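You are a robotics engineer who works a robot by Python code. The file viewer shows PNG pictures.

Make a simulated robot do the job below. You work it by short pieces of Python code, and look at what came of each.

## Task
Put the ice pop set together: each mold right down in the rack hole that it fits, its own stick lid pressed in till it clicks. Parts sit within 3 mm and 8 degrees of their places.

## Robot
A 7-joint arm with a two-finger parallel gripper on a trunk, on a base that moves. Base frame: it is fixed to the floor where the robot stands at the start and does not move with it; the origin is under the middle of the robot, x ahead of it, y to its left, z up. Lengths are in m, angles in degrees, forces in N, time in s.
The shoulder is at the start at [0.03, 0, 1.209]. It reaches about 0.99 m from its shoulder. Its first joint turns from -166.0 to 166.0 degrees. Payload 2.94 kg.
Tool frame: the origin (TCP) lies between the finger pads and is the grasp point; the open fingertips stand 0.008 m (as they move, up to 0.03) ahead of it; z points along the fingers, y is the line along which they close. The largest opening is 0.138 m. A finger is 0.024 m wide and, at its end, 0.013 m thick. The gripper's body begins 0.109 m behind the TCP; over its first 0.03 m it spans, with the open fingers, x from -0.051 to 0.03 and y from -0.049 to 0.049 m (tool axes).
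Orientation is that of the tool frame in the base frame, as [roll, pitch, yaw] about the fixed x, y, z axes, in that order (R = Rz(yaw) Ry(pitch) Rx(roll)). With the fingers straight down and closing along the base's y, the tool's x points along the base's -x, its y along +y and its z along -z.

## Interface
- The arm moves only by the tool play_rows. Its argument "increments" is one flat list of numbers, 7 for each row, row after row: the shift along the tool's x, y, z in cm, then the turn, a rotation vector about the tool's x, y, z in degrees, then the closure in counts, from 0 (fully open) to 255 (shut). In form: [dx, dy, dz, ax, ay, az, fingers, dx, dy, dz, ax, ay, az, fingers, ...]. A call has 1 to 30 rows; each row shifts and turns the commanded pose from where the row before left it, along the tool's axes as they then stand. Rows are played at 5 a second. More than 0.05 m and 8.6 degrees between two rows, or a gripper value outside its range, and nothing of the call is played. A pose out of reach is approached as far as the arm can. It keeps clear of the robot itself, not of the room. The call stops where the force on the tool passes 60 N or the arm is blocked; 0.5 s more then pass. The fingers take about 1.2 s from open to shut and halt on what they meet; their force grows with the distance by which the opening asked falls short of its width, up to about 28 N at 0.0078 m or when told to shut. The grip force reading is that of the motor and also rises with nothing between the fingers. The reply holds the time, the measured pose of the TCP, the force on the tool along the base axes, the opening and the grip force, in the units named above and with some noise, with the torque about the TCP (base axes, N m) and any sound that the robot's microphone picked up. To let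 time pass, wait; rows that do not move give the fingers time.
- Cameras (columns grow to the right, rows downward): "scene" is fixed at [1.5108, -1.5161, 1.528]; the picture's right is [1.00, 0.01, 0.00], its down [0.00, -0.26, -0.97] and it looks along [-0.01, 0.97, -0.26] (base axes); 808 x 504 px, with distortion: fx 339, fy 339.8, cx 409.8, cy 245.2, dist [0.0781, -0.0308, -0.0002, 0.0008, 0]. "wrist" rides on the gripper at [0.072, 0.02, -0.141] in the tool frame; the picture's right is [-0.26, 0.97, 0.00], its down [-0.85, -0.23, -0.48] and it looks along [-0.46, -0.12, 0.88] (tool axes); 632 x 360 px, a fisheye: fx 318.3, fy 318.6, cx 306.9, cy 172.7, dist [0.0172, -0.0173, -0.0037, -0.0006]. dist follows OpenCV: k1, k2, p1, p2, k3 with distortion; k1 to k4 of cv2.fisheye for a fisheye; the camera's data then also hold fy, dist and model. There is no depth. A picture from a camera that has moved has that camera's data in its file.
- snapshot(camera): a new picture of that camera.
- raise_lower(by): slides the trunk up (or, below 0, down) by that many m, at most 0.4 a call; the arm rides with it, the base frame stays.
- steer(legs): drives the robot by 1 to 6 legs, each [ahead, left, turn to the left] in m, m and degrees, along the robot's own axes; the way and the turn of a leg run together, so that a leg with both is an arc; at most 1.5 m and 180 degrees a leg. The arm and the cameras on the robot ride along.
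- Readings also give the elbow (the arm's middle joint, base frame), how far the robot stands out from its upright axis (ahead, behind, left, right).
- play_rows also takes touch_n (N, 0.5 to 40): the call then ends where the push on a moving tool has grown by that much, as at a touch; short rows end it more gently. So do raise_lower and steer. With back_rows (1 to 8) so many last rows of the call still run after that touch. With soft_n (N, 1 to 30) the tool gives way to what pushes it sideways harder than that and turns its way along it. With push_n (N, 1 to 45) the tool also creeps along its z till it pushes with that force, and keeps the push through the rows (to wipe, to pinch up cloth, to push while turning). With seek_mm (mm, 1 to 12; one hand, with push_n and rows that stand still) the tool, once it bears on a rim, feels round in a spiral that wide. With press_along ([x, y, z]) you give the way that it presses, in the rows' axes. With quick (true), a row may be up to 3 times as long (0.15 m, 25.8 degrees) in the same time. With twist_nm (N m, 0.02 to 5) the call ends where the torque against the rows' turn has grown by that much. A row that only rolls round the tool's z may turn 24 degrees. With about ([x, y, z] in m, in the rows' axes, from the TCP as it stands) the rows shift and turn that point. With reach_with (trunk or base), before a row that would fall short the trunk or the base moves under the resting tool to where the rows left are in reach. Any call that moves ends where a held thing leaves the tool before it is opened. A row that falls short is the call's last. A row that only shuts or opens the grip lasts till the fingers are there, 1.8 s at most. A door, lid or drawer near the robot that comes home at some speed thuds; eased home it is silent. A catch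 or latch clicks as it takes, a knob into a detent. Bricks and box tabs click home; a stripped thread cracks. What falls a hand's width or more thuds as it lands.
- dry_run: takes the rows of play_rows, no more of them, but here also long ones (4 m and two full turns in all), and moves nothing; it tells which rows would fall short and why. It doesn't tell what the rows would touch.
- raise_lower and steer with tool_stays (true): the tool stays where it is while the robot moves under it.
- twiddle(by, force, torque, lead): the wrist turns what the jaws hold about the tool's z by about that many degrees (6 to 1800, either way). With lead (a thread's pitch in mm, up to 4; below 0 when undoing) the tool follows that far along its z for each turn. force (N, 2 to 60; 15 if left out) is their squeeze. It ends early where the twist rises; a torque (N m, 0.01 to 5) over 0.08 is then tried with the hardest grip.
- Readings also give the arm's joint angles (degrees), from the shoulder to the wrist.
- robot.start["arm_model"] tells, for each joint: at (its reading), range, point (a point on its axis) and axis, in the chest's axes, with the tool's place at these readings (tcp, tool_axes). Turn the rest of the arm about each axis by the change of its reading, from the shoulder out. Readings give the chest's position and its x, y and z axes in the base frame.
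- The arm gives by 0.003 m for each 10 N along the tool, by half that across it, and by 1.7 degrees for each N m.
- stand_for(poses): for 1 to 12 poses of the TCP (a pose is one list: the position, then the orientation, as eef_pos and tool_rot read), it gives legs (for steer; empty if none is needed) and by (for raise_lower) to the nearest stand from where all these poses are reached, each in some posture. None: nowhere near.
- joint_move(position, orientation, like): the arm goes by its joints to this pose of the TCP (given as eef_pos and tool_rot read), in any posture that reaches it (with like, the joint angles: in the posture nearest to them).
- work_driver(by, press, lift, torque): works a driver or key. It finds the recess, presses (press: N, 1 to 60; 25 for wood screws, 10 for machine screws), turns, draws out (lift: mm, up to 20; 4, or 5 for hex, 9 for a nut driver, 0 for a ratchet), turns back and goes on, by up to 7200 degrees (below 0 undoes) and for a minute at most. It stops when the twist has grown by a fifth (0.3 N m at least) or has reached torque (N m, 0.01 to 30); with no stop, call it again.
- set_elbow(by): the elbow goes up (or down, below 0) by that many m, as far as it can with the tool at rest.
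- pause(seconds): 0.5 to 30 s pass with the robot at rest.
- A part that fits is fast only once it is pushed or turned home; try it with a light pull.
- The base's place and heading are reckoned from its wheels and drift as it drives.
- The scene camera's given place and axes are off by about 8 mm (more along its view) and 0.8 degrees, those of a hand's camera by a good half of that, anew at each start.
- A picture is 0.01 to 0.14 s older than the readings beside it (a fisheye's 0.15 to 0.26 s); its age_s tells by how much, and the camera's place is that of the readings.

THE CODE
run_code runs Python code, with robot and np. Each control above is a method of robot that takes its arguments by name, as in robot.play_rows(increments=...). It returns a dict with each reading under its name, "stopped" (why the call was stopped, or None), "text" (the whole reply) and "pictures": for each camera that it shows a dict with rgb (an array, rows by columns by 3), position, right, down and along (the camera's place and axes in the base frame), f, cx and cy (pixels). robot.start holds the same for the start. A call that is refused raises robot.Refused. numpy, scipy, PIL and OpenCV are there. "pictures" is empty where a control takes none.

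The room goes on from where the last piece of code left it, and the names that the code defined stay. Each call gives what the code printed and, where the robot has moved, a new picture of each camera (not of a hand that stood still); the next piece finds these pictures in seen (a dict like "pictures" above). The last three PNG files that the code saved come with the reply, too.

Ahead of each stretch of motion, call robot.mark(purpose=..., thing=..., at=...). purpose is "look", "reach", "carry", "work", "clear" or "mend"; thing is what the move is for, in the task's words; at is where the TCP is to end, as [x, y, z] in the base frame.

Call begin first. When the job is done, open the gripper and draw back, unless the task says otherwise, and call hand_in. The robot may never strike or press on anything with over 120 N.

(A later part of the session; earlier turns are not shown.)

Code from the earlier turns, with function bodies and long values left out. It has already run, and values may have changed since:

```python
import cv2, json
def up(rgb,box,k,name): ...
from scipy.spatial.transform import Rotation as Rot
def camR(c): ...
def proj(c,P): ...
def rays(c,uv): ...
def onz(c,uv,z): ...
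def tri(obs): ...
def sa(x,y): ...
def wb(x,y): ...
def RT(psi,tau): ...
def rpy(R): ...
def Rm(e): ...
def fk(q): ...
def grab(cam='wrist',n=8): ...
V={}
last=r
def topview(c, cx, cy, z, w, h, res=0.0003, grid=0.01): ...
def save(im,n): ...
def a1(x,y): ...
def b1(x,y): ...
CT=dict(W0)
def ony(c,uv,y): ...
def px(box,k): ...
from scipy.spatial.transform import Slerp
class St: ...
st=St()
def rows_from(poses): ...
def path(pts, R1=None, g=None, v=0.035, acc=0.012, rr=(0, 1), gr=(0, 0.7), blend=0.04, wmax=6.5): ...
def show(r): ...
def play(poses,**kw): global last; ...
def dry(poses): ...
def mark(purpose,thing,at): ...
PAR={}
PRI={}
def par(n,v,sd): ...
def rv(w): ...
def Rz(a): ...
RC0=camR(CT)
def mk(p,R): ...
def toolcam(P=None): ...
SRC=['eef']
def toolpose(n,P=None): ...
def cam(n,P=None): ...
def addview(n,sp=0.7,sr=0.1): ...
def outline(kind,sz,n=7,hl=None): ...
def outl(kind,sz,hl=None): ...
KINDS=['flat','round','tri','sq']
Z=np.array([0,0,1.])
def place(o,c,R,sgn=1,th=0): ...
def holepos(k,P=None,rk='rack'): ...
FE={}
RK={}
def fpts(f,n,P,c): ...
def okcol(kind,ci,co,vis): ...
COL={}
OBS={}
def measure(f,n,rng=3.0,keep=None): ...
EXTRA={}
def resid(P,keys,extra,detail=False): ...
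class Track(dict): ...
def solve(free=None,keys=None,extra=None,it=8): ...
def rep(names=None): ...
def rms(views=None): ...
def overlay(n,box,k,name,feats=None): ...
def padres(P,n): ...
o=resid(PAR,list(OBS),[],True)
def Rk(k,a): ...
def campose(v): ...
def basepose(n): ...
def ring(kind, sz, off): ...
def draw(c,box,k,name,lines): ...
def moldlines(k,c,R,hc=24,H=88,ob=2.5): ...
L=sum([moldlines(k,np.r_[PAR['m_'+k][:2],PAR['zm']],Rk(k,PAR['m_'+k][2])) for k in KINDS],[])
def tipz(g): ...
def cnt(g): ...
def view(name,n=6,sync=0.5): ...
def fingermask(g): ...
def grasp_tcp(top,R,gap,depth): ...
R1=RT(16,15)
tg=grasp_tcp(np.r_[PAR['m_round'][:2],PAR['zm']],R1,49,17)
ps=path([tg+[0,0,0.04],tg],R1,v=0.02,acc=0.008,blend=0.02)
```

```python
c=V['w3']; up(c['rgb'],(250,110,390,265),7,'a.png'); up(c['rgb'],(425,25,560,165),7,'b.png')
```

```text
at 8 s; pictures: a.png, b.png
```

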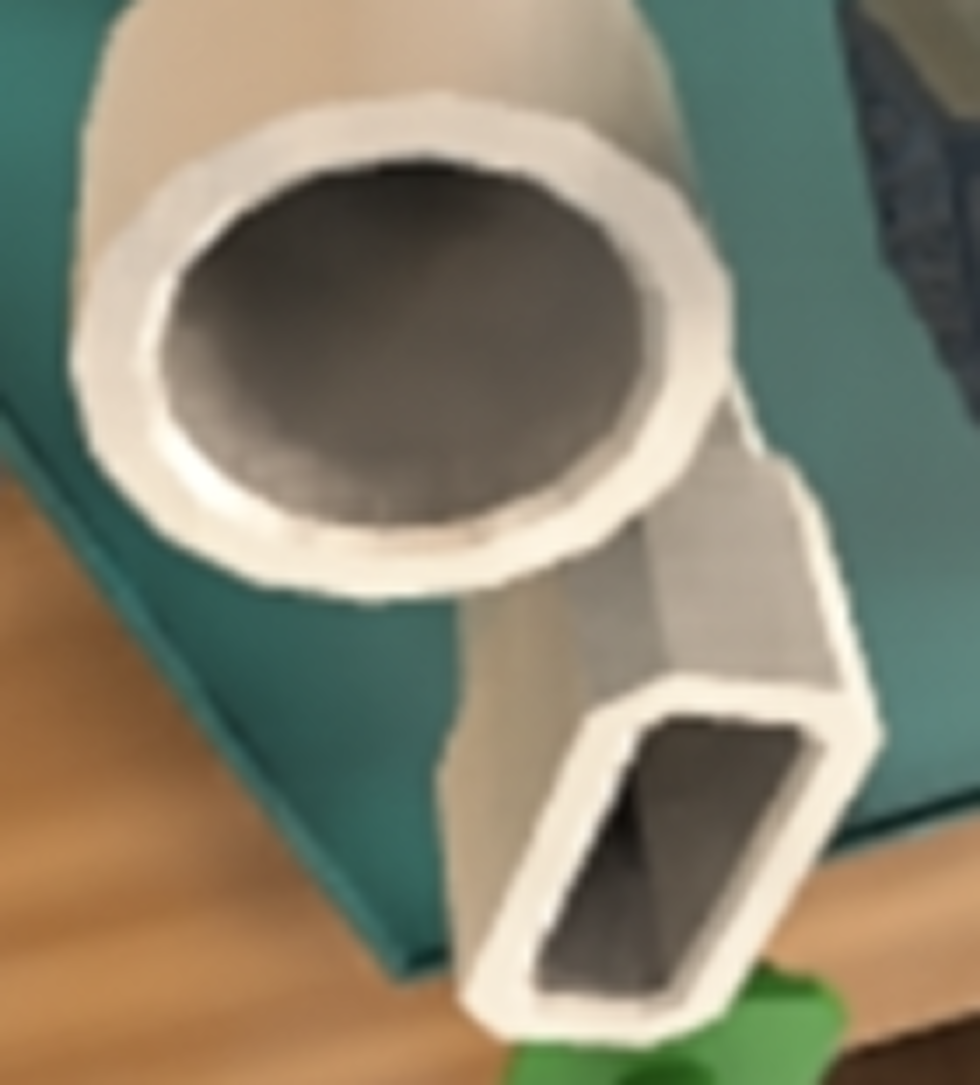

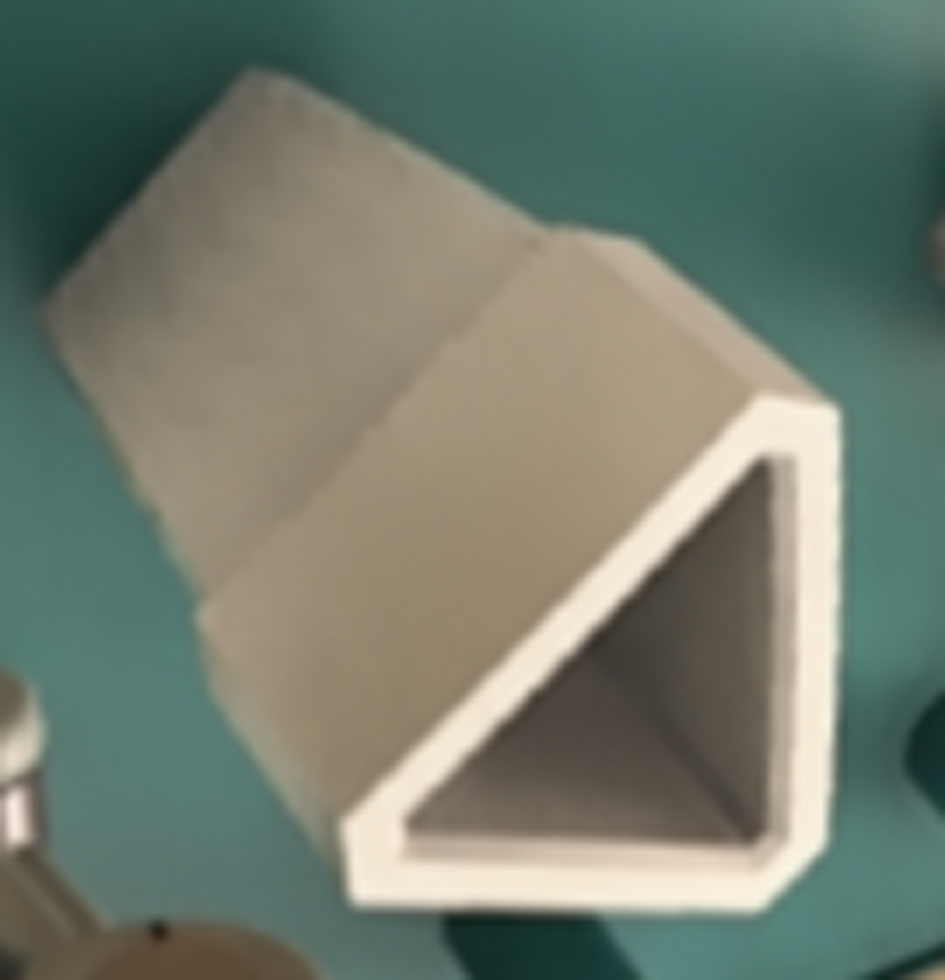

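```python
NOW={k:('tray','m_'+k) for k in KINDS}; NOW['rack']='rack'
for n in V: V[n]['now']=dict(NOW)
NOM={}
def opose(k,P,n):
    t,nm=(V[n]['now'] if n else NOW)[k]
    if t=='tray': return np.r_[P[nm][:2],P['zm']],Rk(k,P[nm][2])
    d=P[nm]
    if t=='free': return d[:3],rv([d[3],d[4],0])@(np.eye(3) if 'round' in k else Rz(d[5]))
    # held: d is the change, in base axes at the grasp, from the pose at the grasp
    p0,R0,c0,Q0=NOM[nm]; p,R=toolpose(n,P); A=R@R0.T
    return p*1000+A@(c0+d[:3]-p0*1000),A@rv([d[3],d[4],0 if 'round' in k else d[5]])@Q0
par('cham',[1.2,1.2],[.5,.7]); par('b_near',0,.2); par('b_far',0.2,.2); PAR['wall']=np.array([5.5])
def inner(P,n,k):
    c,R=opose(k,P,n); X,N,u,_=place(outl(k,P['in_'+k]),c,R,-1); cw,cd=P['cham']/1000
    vis=((cam(n,P)['position']-X)*(N*cd+u*cw)).sum(1)>0
    return np.where(vis[:,None],X-u*cd,X-N*cw),N,u,0
for k in KINDS:
    FE['in_'+k]=(lambda P,n,k=k: inner(P,n,k),'b_in','white')
    FE['out_'+k]=(lambda P,n,k=k: place(outl(k,P['in_'+k]+P['wall']),*opose(k,P,n),1),'b_far','whitefar')
    FE['near_'+k]=(FE['out_'+k][0],'b_near','whitenear')
COL['whitenear']=lambda ci,co,vis: vis and ci.mean()>175 and ci.mean()-co.mean()>18 and co[0]>co[2]
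def meas_all(n,rng,fs=None):
    for f in (fs or FE):
        if n=='w0' and f.split('_')[-1] in('flat','round') and f[0]!='h': continue
        measure(f,n,rng)
for rng in (3,2,1.3):
    for n in V: meas_all(n,rng)
    solve()
rep(['he','v_w0','v_w1','v_w2','v_w3','rack','racksz','zm']+['m_'+k for k in KINDS]+['in_'+k for k in KINDS]+['wall','cham','b_in','b_near','b_far']); rms()
print(grasp_tcp(np.r_[PAR['m_round'][:2],PAR['zm']],R1,49,17)-toolpose('w3')[0])
overlay('w3',(250,50,632,270),4,'a.png')
```

```text
he [-4.61 -1.33  5.34  0.01  0.03 -0.1 ] +- [0.38 0.23 1.   0.06 0.09 0.06]
v_w0 [-3.77  5.04 -0.39 -0.11  0.05  0.7 ] +- [1.33 0.98 0.61 0.07 0.08 0.09]
v_w1 [-0.1   0.29  0.18  0.11  0.02  0.08] +- [0.59 0.53 0.49 0.07 0.07 0.06]
v_w2 [-0.26  0.29 -0.47  0.02 -0.01 -0.07] +- [0.4  0.38 0.4  0.07 0.08 0.06]
v_w3 [ 0.18 -0.32  0.31 -0.06 -0.1   0.02] +- [0.42 0.39 0.44 0.06 0.07 0.07]
rack [697.73   6.19 965.92  12.81] +- [0.67 0.5  1.5  0.09]
racksz [ 45.22 161.71  78.56   4.76] +- [0.25 0.57 0.35 0.42]
zm [991.6] +- [1.2]
m_flat [1013.07  -29.56  -11.32] +- [1.05 0.44 0.19]
m_round [947.26 -56.03   0.  ] +- [ 0.85  0.4  20.  ]
m_tri [923.52  66.71  -1.21] +- [0.82 0.53 0.19]
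m_sq [898.49 197.89 -22.4 ] +- [0.84 0.82 0.37]
in_flat [22.98  7.89] +- [0.15 0.07]
in_round [18.15] +- [0.09]
in_tri [13.46] +- [0.08]
in_sq [14.4] +- [0.1]
wall [6.22] +- [0.08]
cham [1.54 1.5 ] +- [0.1  0.09]
b_in [0.07] +- [0.05]
b_near [0.34] +- [0.07]
b_far [0.21] +- [0.07]
{'h_flat@w0': (13, 0.39), 'h_round@w0': (21, 0.17), 'in_tri@w0': (24, 0.13), 'out_tri@w0': (8, 0.18), 'h_tri@w0': (16, 0.21), 'in_sq@w0': (24, 0.15), 'out_sq@w0': (12, 0.18), 'h_sq@w0': (18, 0.16), 'rack@w0': (72, 0.1), 'in_flat@w1': (24, 0.23), 'out_flat@w1': (12, 0.12), 'h_flat@w1': (24, 0.15), 'in_round@w1': (28, 0.26), 'out_round@w1': (15, 0.24), 'h_round@w1': (28, 0.15), 'in_tri@w1': (24, 0.22), 'out_tri@w1': (8, 0.2), 'h_tri@w1': (24, 0.12), 'in_sq@w1': (24, 0.15), 'out_sq@w1': (12, 0.21), 'h_sq@w1': (14, 0.18), 'rack@w1': (77, 0.16), 'in_flat@w2': (23, 0.5), 'out_flat@w2': (12, 0.13), 'in_round@w2': (27, 0.26), 'out_round@w2': (16, 0.23), 'in_tri@w2': (22, 0.14), 'out_tri@w2': (16, 0.16), 'in_sq@w2': (23, 0.11), 'out_sq@w2': (14, 0.1), 'in_flat@w3': (15, 0.13), 'out_flat@w3': (12, 0.11), 'in_round@w3': (21, 0.21), 'out_round@w3': (16, 0.31), 'in_tri@w3': (15, 0.08), 'out_tri@w3': (13, 0.12), 'in_sq@w3': (8, 0.08), 'near_tri@w0': (8, 0.06), 'near_sq@w0': (11, 0.18), 'near_flat@w1': (4, 0.23), 'near_round@w1': (7, 0.27), 'near_tri@w1': (8, 0.11), 'near_sq@w1': (11, 0.2), 'near_flat@w2': (12, 0.25), 'near_round@w2': (7, 0.23), 'near_tri@w2': (8, 0.09), 'near_sq@w2': (6, 0.09), 'near_flat@w3': (12, 0.16), 'near_round@w3': (9, 0.37), 'near_tri@w3': (8, 0.04), 'near_sq@w3': (9, 0.08), 'pad_w1': (28, 0.29), 'pad_w2': (28, 0.45)}
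[0.0014 0.0001 0.0012]
at 8 s; pictures: a.png
```

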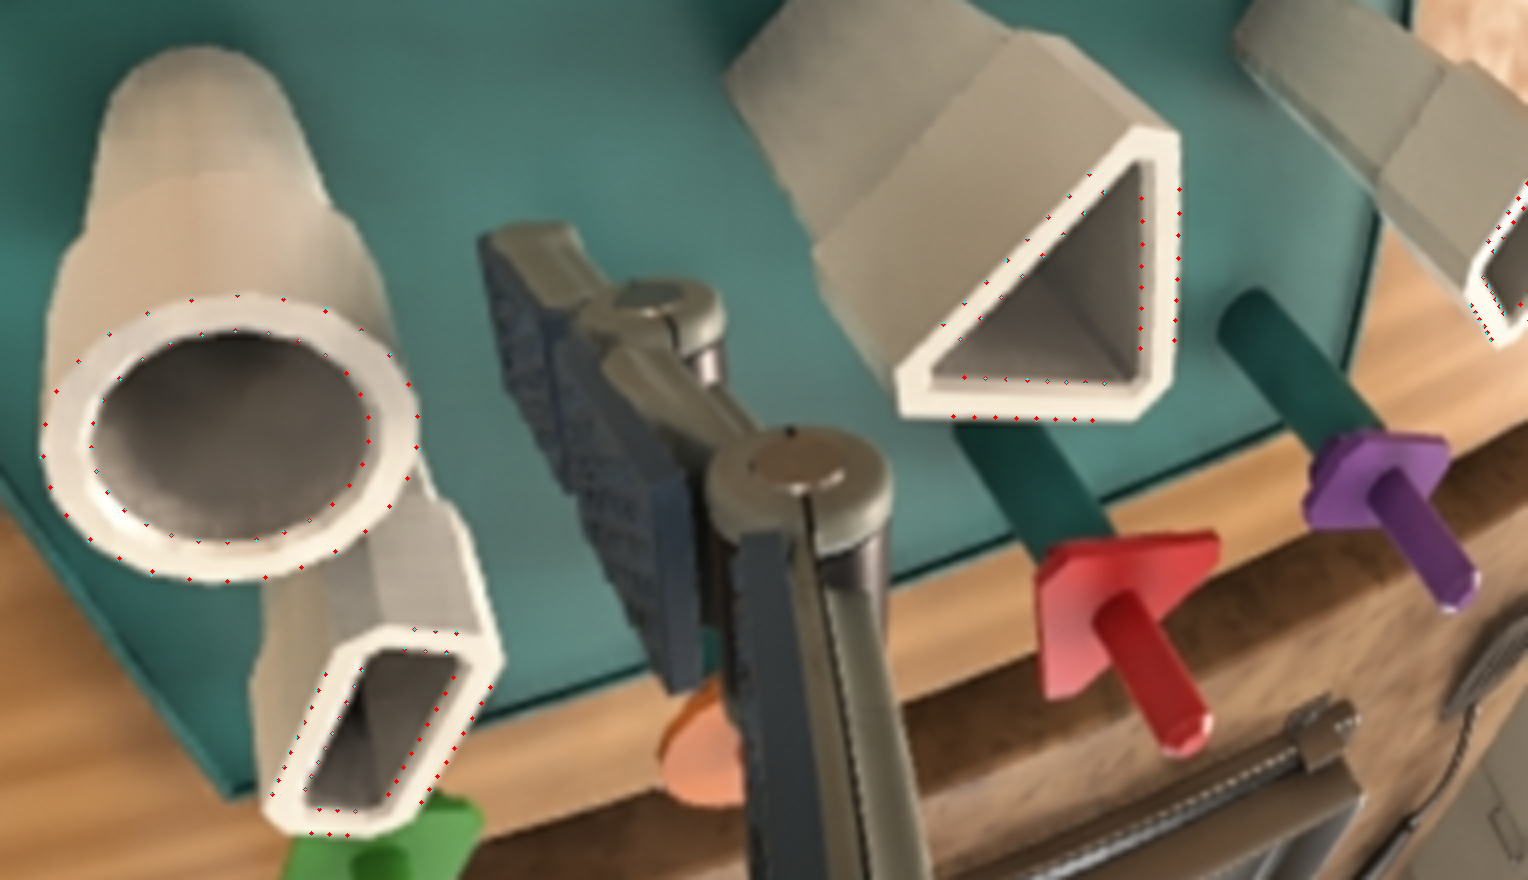

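```python
def hold(k,nm,n,tg=None,sd=[2,2,2,2,2,3]):
    c0,Q0=opose(k,PAR,n); p0,R0=toolpose(n)
    if tg is not None: p0=tg
    NOM[nm]=(p0.copy(),R0.copy(),c0.copy(),Q0.copy()); par(nm,[0]*6,sd); NOW[k]=('held',nm)
_view=view
def view(name,**kw):
    c=_view(name,**kw); c['now']=dict(NOW); RK[name]=NOW['rack']; return c
def MF(k): return ['in_'+k,'out_'+k,'near_'+k]
def shut(d,g,n=3,wait=2,R=None):
    R=st.R if R is None else R; sp=Slerp([0,1],Rot.from_matrix([st.R,R]))
    return [(st.p+d*min(1,(i+1)/1),sp(1).as_matrix(),round(st.g+(g-st.g)*min(1,(i+1)/n))) for i in range(n+wait)]
tg=grasp_tcp(opose('round',PAR,'w3')[0],R1,49,17); d=tg-toolpose('w3')[0]
play(shut(d,cnt(41)))
hold('round','g_round','w3',tg); c=view('w4')
for rng in (3,1.5):
    meas_all('w4',rng,sum([MF(k) for k in KINDS],[])); solve(['v_w4','g_round'],[k for k in OBS if k[1]=='w4'],[])
rep(['v_w4','g_round']); rms(['w4'])
overlay('w4',(180,30,480,270),4,'a.png')
```

```text
clock: 9.1 | eef_pos: [0.9415, -0.0586, 1.0013] | tool_rot: [179.9, 15.0, -163.9] | contact_force: [0.0, 0.4, -0.1] | mean force: [-0.08, 0.0, 0.27] | wrist_torque: [-0.03, -0.04, -0.02] | finger_gap: 0.049 | finger_force: 24.2 | joint angles: [4.7, 43.9, -8.7, 83.3, 10.9, 38.6, -10.3] | joints allow a turn about the tool's z of: [210.0, -200.0] | chest position: [0.2887, -0.2215, 1.2092]
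  rows 5 stopped None meas-cmd mm [-0.7 -0.9 -1.7] deg [0.06 0.   0.08]
  view w4 campose [ 942.3  -56.9 1002.1] cam-cmd [ 0.   0.8 -0.9] [-0.    0.05  0.04] cam-eef [0.8 1.7 0.8]
v_w4 [ 0.09 -0.48 -1.59 -0.09 -0.09  0.03] +- [0.12 0.07 0.13 0.05 0.06 0.04]
g_round [-0.13 -0.41  2.74 -0.64  0.14  0.  ] +- [0.53 0.08 0.64 0.34 0.45 3.  ]
{'in_flat@w4': (15, 0.15), 'out_flat@w4': (11, 0.17), 'near_flat@w4': (12, 0.15), 'in_round@w4': (11, 0.23), 'out_round@w4': (9, 0.25), 'near_round@w4': (4, 0.15), 'in_tri@w4': (16, 0.1), 'out_tri@w4': (16, 0.09), 'near_tri@w4': (8, 0.15), 'in_sq@w4': (6, 0.1), 'near_sq@w4': (8, 0.17)}
at 9 s; pictures: scene, wrist, a.png
```

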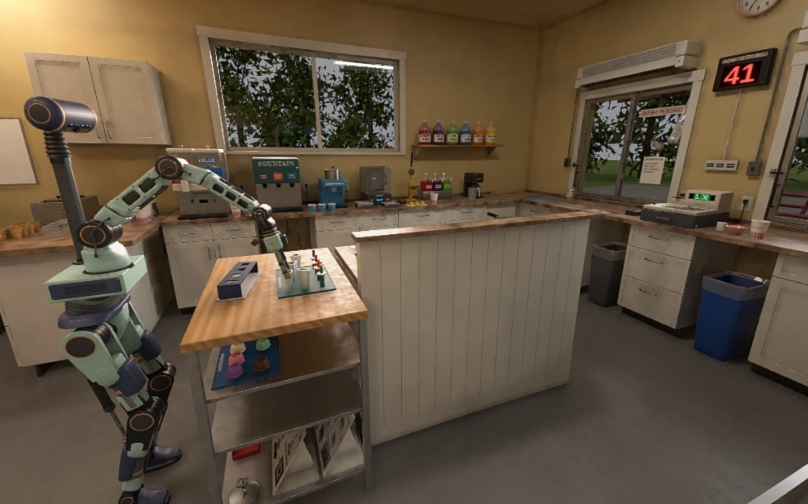

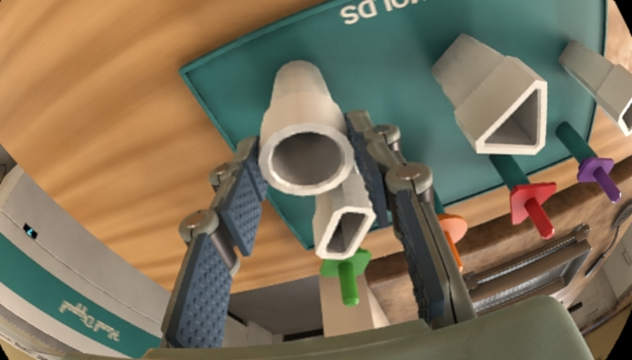

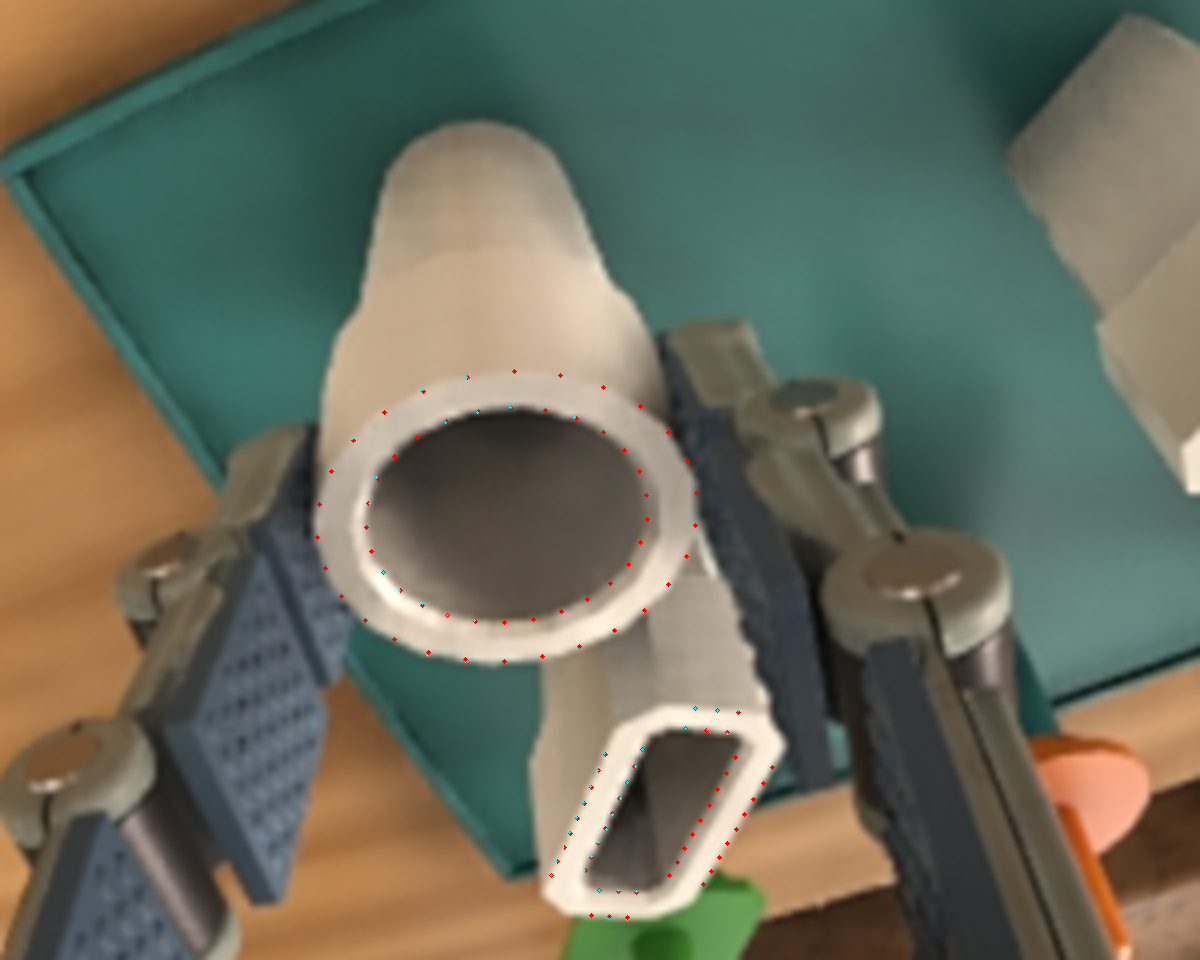

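```python
g3=cv2.cvtColor(V['w3']['rgb'],cv2.COLOR_RGB2GRAY); g4=cv2.cvtColor(V['w4']['rgb'],cv2.COLOR_RGB2GRAY)
pts=np.array([[30,231],[82,318],[182,71],[365,12],[463,36],[544,84],[476,153],[545,297],[425,322],[300,62],[612,195],[350,300],[580,235],[600,60]],np.float32)
q,ok,er=cv2.calcOpticalFlowPyrLK(g3,g4,pts.reshape(-1,1,2),None,winSize=(19,19),maxLevel=1)
for a,b in zip(pts,q.reshape(-1,2)): print(a,np.round(b-a,2))
for i in range(4):
    x=robot.snapshot(camera='wrist')['pictures']['wrist']; g=cv2.cvtColor(x['rgb'],cv2.COLOR_RGB2GRAY)
    q,ok,er=cv2.calcOpticalFlowPyrLK(g4,g,pts.reshape(-1,1,2),None,winSize=(19,19),maxLevel=1); print(x['age_s'],x['position'],np.round((q.reshape(-1,2)-pts)[[2,3,5,6]].ravel(),2))
print(seen['wrist']['position'],seen['wrist']['age_s'])
```

```text
[ 30. 231.] [-0.35 -0.19]
[ 82. 318.] [-0.32 -0.2 ]
[182.  71.] [-1.22 -1.36]
[365.  12.] [ 0.36 -1.88]
[463.  36.] [ 1.21 -1.15]
[544.  84.] [ 2.14 -1.29]
[476. 153.] [ 1.28 -0.94]
[545. 297.] [0.29 0.1 ]
[425. 322.] [ 16.41 -34.2 ]
[300.  62.] [-0.57 -1.13]
[612. 195.] [ 1.22 -0.2 ]
[350. 300.] [0.33 0.7 ]
[580. 235.] [ 0.81 -0.29]
[600.  60.] [ 1.21 -1.24]
0.252 [ 0.835  -0.0671  1.1198] [-0.12  0.05  0.   -0.01 -0.03  0.04  0.05 -0.04]
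0.252 [ 0.835  -0.0671  1.1198] [-0.26  0.1  -0.   -0.04 -0.05  0.06  0.1  -0.08]
0.252 [ 0.835  -0.0671  1.1198] [-0.51  0.19 -0.   -0.07 -0.11  0.14  0.22 -0.16]
0.252 [ 0.835  -0.0671  1.1198] [ 0.4  -0.13  0.01  0.06  0.08 -0.08 -0.17  0.11]
[ 0.835  -0.0671  1.1198] 0.252
at 9 s; pictures: none, as the robot has not moved
```

```python
PRI['v_w3']=(np.array([0,0,1.5,0,0,0.]),np.array([.7,.6,2,.1,.1,.1])); PRI['v_w2']=(np.array([-1,0,2,0,0,0.]),np.array([1.5,.7,2.5,.15,.2,.15])); PRI['v_w1']=(np.zeros(6),np.array([1.5,1.5,.7,.1,.1,.15]))
solve(); rep(['he','v_w0','v_w1','v_w2','v_w3','v_w4','g_round','rack','racksz','zm']+['m_'+k for k in KINDS]+['in_round','wall'])
def still(ps,n=2): return ps+[ps[-1]]*n
def target(k,n,c_want,yaw=None,level=1.0):
    # tool pose that brings the held thing's centre to c_want (mm), upright, at that yaw
    c,Q=opose(k,PAR,n); p,R=toolpose(n); ax=np.cross(Q[:,2],Z); A=Rot.from_rotvec(ax*level).as_matrix()
    if yaw is not None:
        x=(A@Q)[:,0]; A=Rz(yaw-np.degrees(np.arctan2(x[1],x[0])))@A
    return (np.array(c_want)+A@(p*1000-c))/1000,A@R
HM=88
h=holepos('round'); tp,tR=target('round','w4',h+[0,0,HM+12],level=0); print(h,tp)
ps=still(path([st.p+[0,0,0.10],tp+[0,0,0.025],tp],tR,blend=[(0.075,0.05),(0.05,0.025)]))
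if dry(ps):
    mark('carry','round mold',tp-[0,0,0.076]); play(ps); c=view('w5')
    for rng in (4,2,1.3):
        meas_all('w5',rng); solve(['v_w5','g_round','rack'],[k for k in OBS if k[1]=='w5'],[])
    solve(); rep(['he','v_w1','v_w2','v_w3','v_w4','v_w5','g_round','rack','racksz','zm']); rms(['w5'])
    overlay('w5',(130,0,580,280),3,'a.png')
```

```text
he [-4.51 -1.24  6.04  0.04 -0.07 -0.07] +- [0.38 0.24 0.91 0.06 0.09 0.07]
v_w0 [-2.27  5.14 -0.44 -0.08  0.05  0.68] +- [1.68 1.18 0.61 0.07 0.08 0.1 ]
v_w1 [0.3  0.44 0.51 0.1  0.02 0.06] +- [0.91 0.72 0.53 0.07 0.08 0.08]
v_w2 [-0.56  0.52  0.69  0.04 -0.02 -0.09] +- [0.49 0.36 0.5  0.08 0.11 0.07]
v_w3 [-0.05 -0.12  1.98 -0.06 -0.06  0.  ] +- [0.4  0.34 0.49 0.06 0.07 0.06]
v_w4 [-0.07 -0.25 -0.06 -0.05 -0.07  0.02] +- [0.39 0.34 0.46 0.06 0.08 0.07]
g_round [-0.22 -0.4   2.65 -0.64  0.07  0.  ] +- [0.75 0.12 1.   0.35 0.46 3.  ]
rack [698.46   6.33 967.28  12.77] +- [0.78 0.58 1.41 0.1 ]
racksz [ 45.   160.98  78.23   4.74] +- [0.26 0.61 0.37 0.42]
zm [993.22] +- [1.09]
m_flat [1012.58  -29.48  -11.34] +- [0.96 0.39 0.17]
m_round [946.91 -55.81   0.  ] +- [ 0.76  0.35 20.  ]
m_tri [923.36  66.45  -1.23] +- [0.73 0.56 0.16]
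m_sq [898.47 197.11 -22.34] +- [0.77 0.93 0.34]
in_round [18.09] +- [0.09]
wall [6.18] +- [0.07]
[707.2298 -31.8348 967.2801] [ 0.7023 -0.0329  1.076 ]
dry: 15 every row is in reach
clock: 12.2 | eef_pos: [0.7014, -0.0339, 1.072] | tool_rot: [179.9, 14.9, -163.9] | contact_force: [0.1, 0.2, 0.3] | mean force: [0.12, 0.37, -0.63] | wrist_torque: [0.0, -0.02, 0.0] | finger_gap: 0.049 | finger_force: 24.4 | joint angles: [-12.8, 8.2, -11.0, 127.4, -1.7, 29.8, 11.0] | joints allow a turn about the tool's z of: [220.0, -190.0] | chest position: [0.2895, -0.2216, 1.2094]
  rows 15 stopped None meas-cmd mm [-0.9 -1.  -4. ] deg [0.08 0.12 0.03]
  view w5 campose [ 701.4  -33.1 1074.7] cam-cmd [-0.9 -0.2 -1.3] [ 0.03  0.16 -0.09] cam-eef [0.  0.8 2.7]
he [-4.57 -1.29  6.04  0.04 -0.05 -0.09] +- [0.37 0.22 0.9  0.06 0.08 0.06]
v_w1 [1.18 0.1  0.28 0.1  0.04 0.05] +- [0.58 0.52 0.43 0.07 0.07 0.06]
v_w2 [-0.28  0.39  0.61  0.05 -0.01 -0.09] +- [0.43 0.32 0.46 0.07 0.11 0.06]
v_w3 [ 0.03 -0.24  2.29 -0.05 -0.06 -0.01] +- [0.38 0.31 0.41 0.06 0.07 0.06]
v_w4 [ 0.   -0.36  0.24 -0.03 -0.08  0.  ] +- [0.38 0.32 0.39 0.06 0.08 0.06]
v_w5 [-0.25  0.29 -0.23 -0.03 -0.08  0.08] +- [0.42 0.37 0.33 0.07 0.06 0.06]
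g_round [-0.46 -0.43  3.01 -0.63  0.12  0.  ] +- [0.63 0.1  0.9  0.24 0.31 3.  ]
rack [698.87   5.85 968.64  12.78] +- [0.62 0.4  1.04 0.08]
racksz [ 44.84 160.35  77.89   4.66] +- [0.14 0.4  0.29 0.25]
zm [993.97] +- [0.96]
{'in_flat@w5': (24, 0.43), 'out_flat@w5': (12, 0.19), 'h_flat@w5': (21, 0.15), 'in_round@w5': (14, 0.24), 'out_round@w5': (10, 0.22), 'h_round@w5': (15, 0.24), 'in_tri@w5': (16, 0.15), 'out_tri@w5': (6, 0.24), 'h_tri@w5': (19, 0.1), 'h_sq@w5': (5, 0.19), 'rack@w5': (29, 0.1), 'near_flat@w5': (11, 0.34), 'near_round@w5': (5, 0.41), 'near_tri@w5': (8, 0.05)}
at 12 s; pictures: scene, wrist, a.png
```

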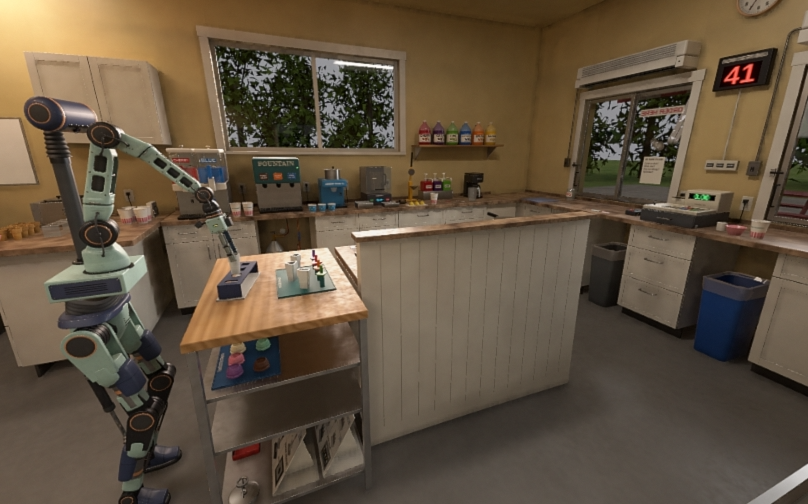

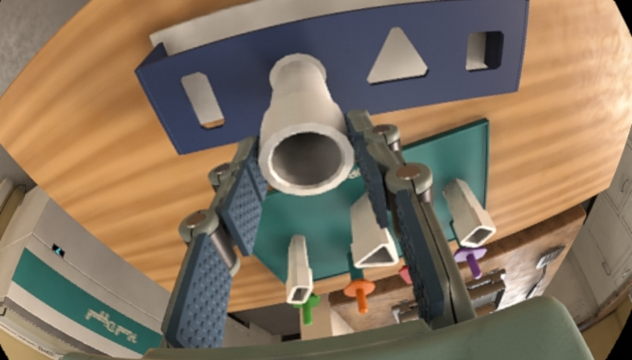

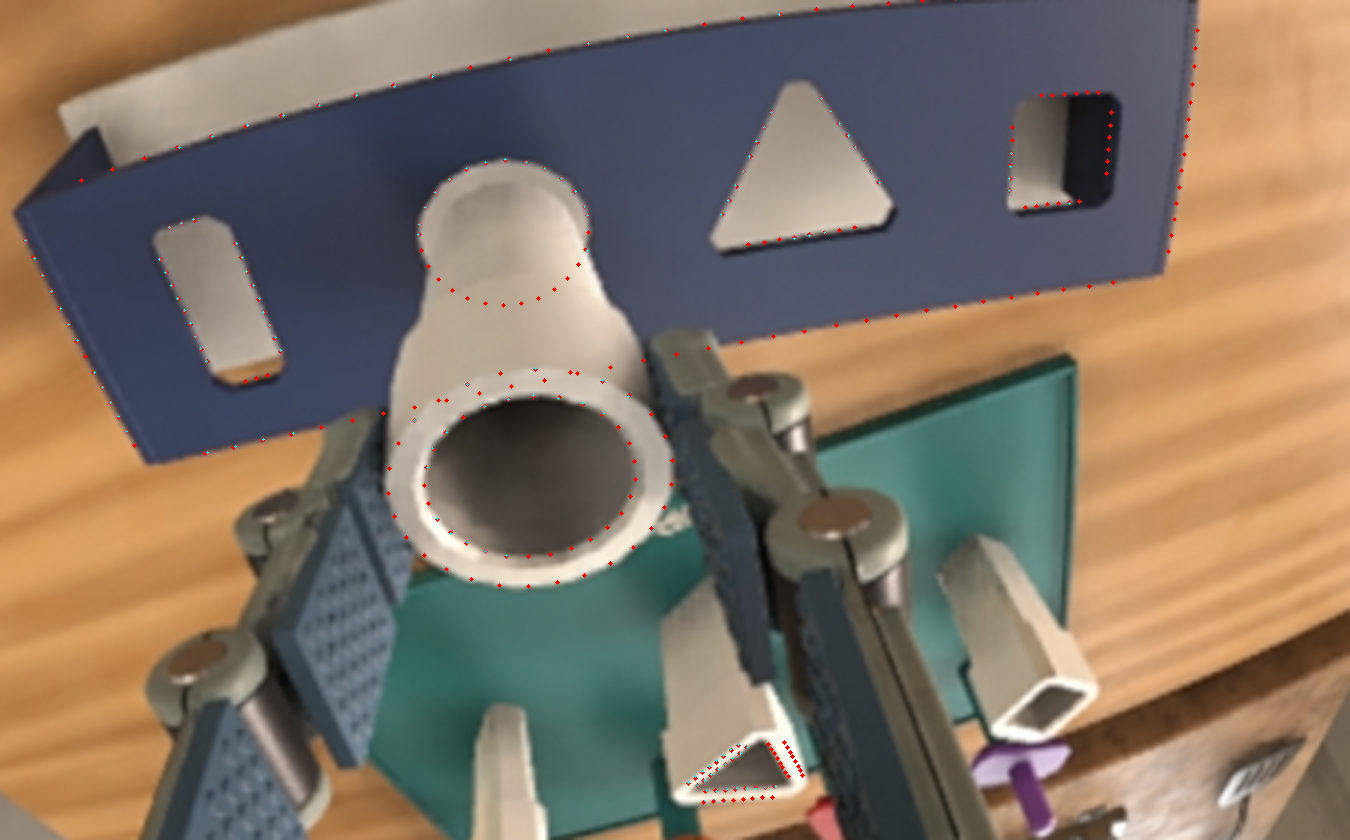

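```python
def zs(): return PAR[NOW['rack']][2]+25
def insert_path(k,n,yaw=None,level=0,over=2.0):
    h=holepos(k,rk=NOW['rack']); tp,tR=target(k,n,np.r_[h[:2],zs()-over],yaw,level)
    p,R=toolpose(n); A=tR@R.T; goal=st.p+(tp-p); gR=A@st.R
    print('  shift mm',np.round((tp-p)*1000,1),'turn',np.round(Rot.from_matrix(A).as_rotvec(degrees=True),2))
    z0=st.p[2]; m=int(np.ceil((z0-goal[2])/0.005)); zz=np.linspace(z0,goal[2],m+1)[1:]
    return [(np.r_[goal[:2],z],gR,st.g) for z in zz]
print(opose('round',PAR,'w5'),holepos('round'))
ps=still(insert_path('round','w5'))
play(ps,touch_n=4); c=view('w6',sync=1 if last['stopped'] else .5)
def fitview(n,free,fs=None,rngs=(4,2,1.3)):
    for rng in rngs:
        meas_all(n,rng,fs); solve(['v_'+n]+free,[k for k in OBS if k[1]==n],[])
    rep(['v_'+n]+free); rms([n])
fitview('w6',[]); print(opose('round',PAR,'w6')[0],holepos('round'))
overlay('w6',(130,0,580,280),3,'a.png'); up(grab('scene')['rgb'],(200,215,345,310),8,'b.png')
```

```text
(array([ 705.7963,  -31.8152, 1066.1247]), array([[ 1.    ,  0.0002,  0.0044],
       [-0.0003,  0.9999,  0.0113],
       [-0.0043, -0.0113,  0.9999]])) [707.5848 -32.1111 968.6408]
  shift mm [  1.8  -0.3 -74.5] turn [0. 0. 0.]
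clock: 15.9 | eef_pos: [0.7035, -0.0333, 1.0053] | tool_rot: [179.9, 15.0, -163.9] | contact_force: [0.4, 0.3, 0.8] | wrist_torque: [-0.01, 0.0, 0.0] | finger_gap: 0.049 | finger_force: 24.3 | joint angles: [-10.8, 17.1, -9.4, 130.3, 1.1, 18.0, 8.8] | joints allow a turn about the tool's z of: [220.0, -240.0] | chest position: [0.2894, -0.2216, 1.2094] | stopped in row 16: the force on the tool changed by as much as was asked; the commanded pose now lies on the row's line, as far along as the tool got
  rows 17 stopped stopped in row 16: the force on the tool changed by as much as was asked; the commanded pose now lies on the row's line, as far along as the tool got meas-cmd mm [-0.2  0.   4.4] deg [ 0.09 -0.06  0.07]
  view w6 campose [ 702.6  -32.7 1006.6] cam-cmd [-1.1  0.6  5.7] [ 0.05 -0.05 -0.01] cam-eef [-0.9  0.6  1.3]
v_w6 [ 0.78 -0.34  0.3  -0.1   0.07  0.02] +- [0.09 0.09 0.07 0.05 0.03 0.03]
{'in_flat@w6': (8, 0.32), 'h_flat@w6': (9, 0.12), 'in_round@w6': (10, 0.21), 'out_round@w6': (7, 0.23), 'in_tri@w6': (16, 0.17), 'out_tri@w6': (8, 0.16), 'h_tri@w6': (12, 0.09), 'h_sq@w6': (3, 0.03), 'rack@w6': (11, 0.1), 'near_flat@w6': (3, 0.02), 'near_round@w6': (5, 0.24), 'near_tri@w6': (8, 0.13)}
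[707.9792 -32.0153 998.4919] [707.5848 -32.1111 968.6408]
at 16 s; pictures: scene, wrist, a.png, b.png
```

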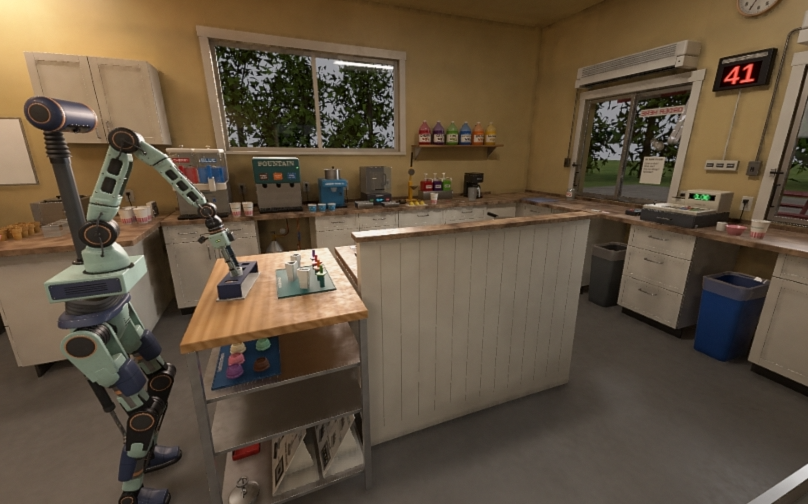

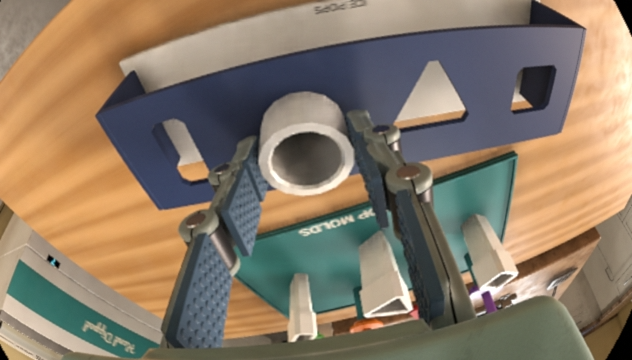

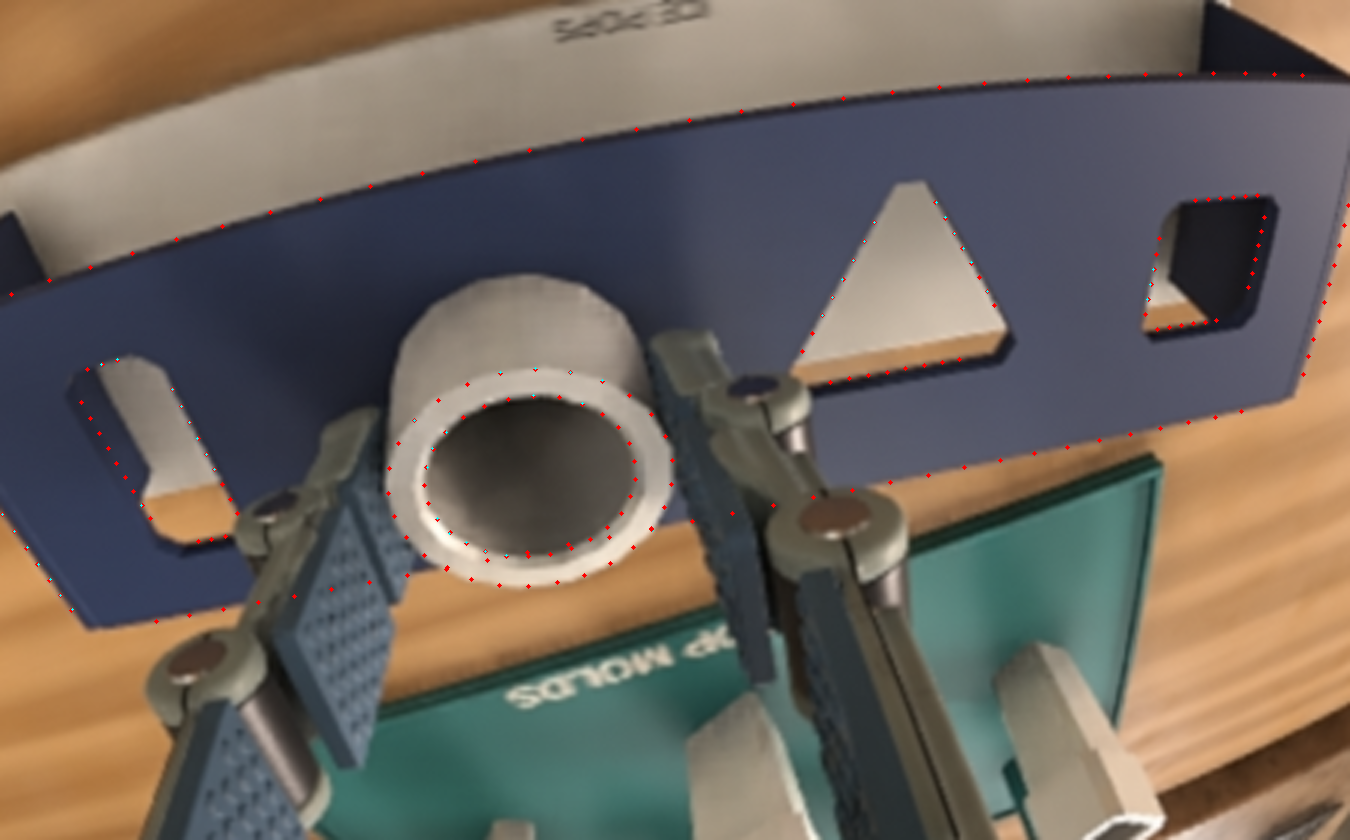

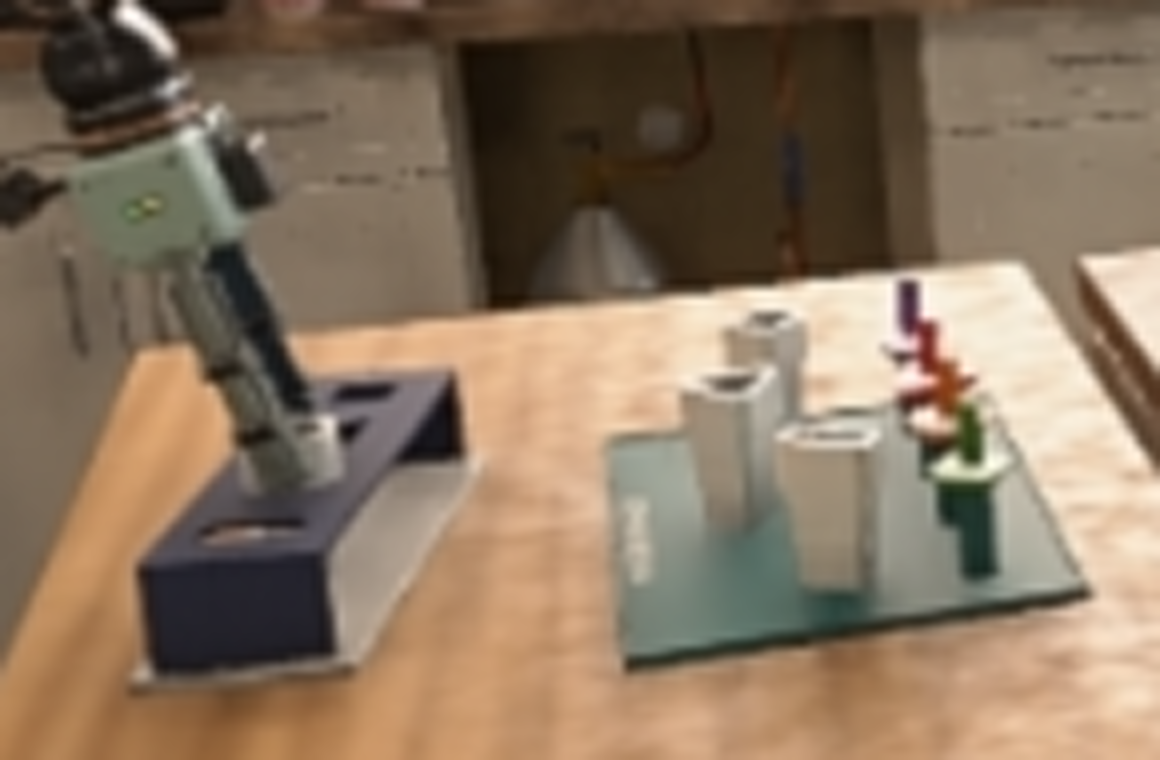

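```python
_ok=okcol
def okcol(kind,ci,co,vis):
    if kind=='blue': return ci[2]>ci[0]-2 and ci[2]>ci[1]+1 and co[0]>co[2]+5 and co.mean()-ci.mean()>25
    if kind=='white': return ci.mean()>150 and ci.mean()-co.mean()>35 and ci[0]>ci[2]
    if kind=='whitefar': return (not vis) and ci.mean()>160 and ci.mean()-co.mean()>45
    return _ok(kind,ci,co,vis)
par('hc',25,4); par('b_col',0.1,.1); par('bot',[88,0],[3,2])
def collar(P,n,k):
    c,R=opose(k,P,n); return place(outl(k,P['in_'+k]+P['wall']),c-R[:,2]*P['hc'][0],R,1)
def bottom(P,n,k):
    c,R=opose(k,P,n); return place(outl(k,P['in_'+k]+P['bot'][1]),c-R[:,2]*P['bot'][0],R,1)
COL['colblue']=lambda ci,co,vis: vis and ci[0]>ci[2] and ci.mean()-co.mean()>30 and co[2]>co[0]
for k in KINDS:
    FE['col_'+k]=(lambda P,n,k=k: collar(P,n,k),'b_col','colblue'); FE['bot_'+k]=(lambda P,n,k=k: bottom(P,n,k),'b_col','colblue')
# collar edge of the triangle mold in w3, picked by hand
f3=px((425,25),7); ce=[f3(200,612),f3(372,425),f3(548,230)]
def colres(P):
    c=cam('w3',P); cc,R=opose('tri',P,'w3'); N=R@Rz(240)[:,0]; d=N@cc+P['in_tri'][0]+P['wall'][0]; r=rays(c,ce); p=c['position']*1000
    X=p+r*((d-N@p)/(r@N))[:,None]; return (X[:,2]-(cc[2]-P['hc'][0]))/0.3
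print('collar by hand',25-colres(PAR)*.3); EXTRA['col']=colres
def feats(n):
    now=V[n]['now']; fs=['rack']
    for k in KINDS:
        t=now[k][0]; fs+=MF(k); low=opose(k,PAR,n)[0][2]<1030; atrack=opose(k,PAR,n)[0][0]<800
        if atrack and low: fs+=['col_'+k]
        else: fs+=['h_'+k,'bot_'+k]
    return fs
def meas_all(n,rng,fs=None):
    fs=fs or feats(n)
    for k in [k for k in OBS if k[1]==n and k[0] not in fs]: OBS.pop(k)
    for f in fs:
        if n=='w0' and f.split('_')[-1] in('flat','round') and f[0]!='h': continue
        measure(f,n,rng)
for rng in(2.5,1.3):
    for n in V: meas_all(n,rng)
    solve()
rep(['he','v_w4','v_w5','v_w6','g_round','rack','racksz','zm','hc','bot','wall','cham','in_round','h_round','tip_w1','tip_w2']); rms(['w4','w6']); print(opose('round',PAR,'w6')[0],holepos('round'))
overlay('w6',(230,60,400,210),7,'a.png')
```

```text
collar by hand [30.1231 30.6101 30.8303]
he [-4.77 -1.56  5.7  -0.07  0.07 -0.13] +- [0.35 0.19 0.89 0.05 0.06 0.06]
v_w4 [-0.24 -0.16 -0.17  0.02 -0.07 -0.04] +- [0.36 0.29 0.33 0.05 0.06 0.06]
v_w5 [-0.53  0.2  -0.27  0.06 -0.14  0.07] +- [0.32 0.3  0.27 0.05 0.05 0.05]
v_w6 [ 0.55 -0.29  0.16  0.   -0.01  0.07] +- [0.32 0.29 0.3  0.05 0.06 0.05]
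g_round [-0.59 -0.48  3.1  -0.06 -0.23  0.  ] +- [0.52 0.09 0.82 0.08 0.08 3.  ]
rack [698.52   6.31 968.47  12.75] +- [0.57 0.33 0.92 0.07]
racksz [ 44.99 160.57  78.04   4.77] +- [0.11 0.33 0.27 0.18]
zm [994.04] +- [0.9]
hc [30.44] +- [0.17]
bot [90.81 -0.52] +- [0.24 0.1 ]
wall [6.06] +- [0.05]
cham [1.45 1.56] +- [0.08 0.06]
in_round [17.99] +- [0.06]
h_round [21.76] +- [0.08]
tip_w1 [8.12] +- [0.65]
tip_w2 [26.82] +- [0.69]
{'in_flat@w4': (21, 0.17), 'out_flat@w4': (11, 0.16), 'near_flat@w4': (12, 0.16), 'in_round@w4': (19, 0.25), 'out_round@w4': (10, 0.29), 'near_round@w4': (4, 0.14), 'in_tri@w4': (24, 0.12), 'out_tri@w4': (16, 0.1), 'near_tri@w4': (8, 0.13), 'in_sq@w4': (7, 0.07), 'near_sq@w4': (8, 0.13), 'in_flat@w6': (8, 0.37), 'h_flat@w6': (10, 0.11), 'in_round@w6': (16, 0.28), 'out_round@w6': (9, 0.33), 'in_tri@w6': (16, 0.18), 'out_tri@w6': (8, 0.15), 'h_tri@w6': (20, 0.07), 'h_sq@w6': (7, 0.07), 'rack@w6': (49, 0.14), 'near_flat@w6': (3, 0.19), 'near_round@w6': (5, 0.26), 'near_tri@w6': (8, 0.1), 'bot_round@w4': (12, 0.18), 'bot_tri@w4': (8, 0.11), 'bot_sq@w4': (5, 0.09), 'bot_flat@w6': (9, 0.78), 'col_round@w6': (11, 0.29), 'bot_tri@w6': (7, 0.06)}
[707.6296 -31.9935 998.4509] [707.2051 -31.9153 968.4676]
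at 16 s; pictures: a.png
```

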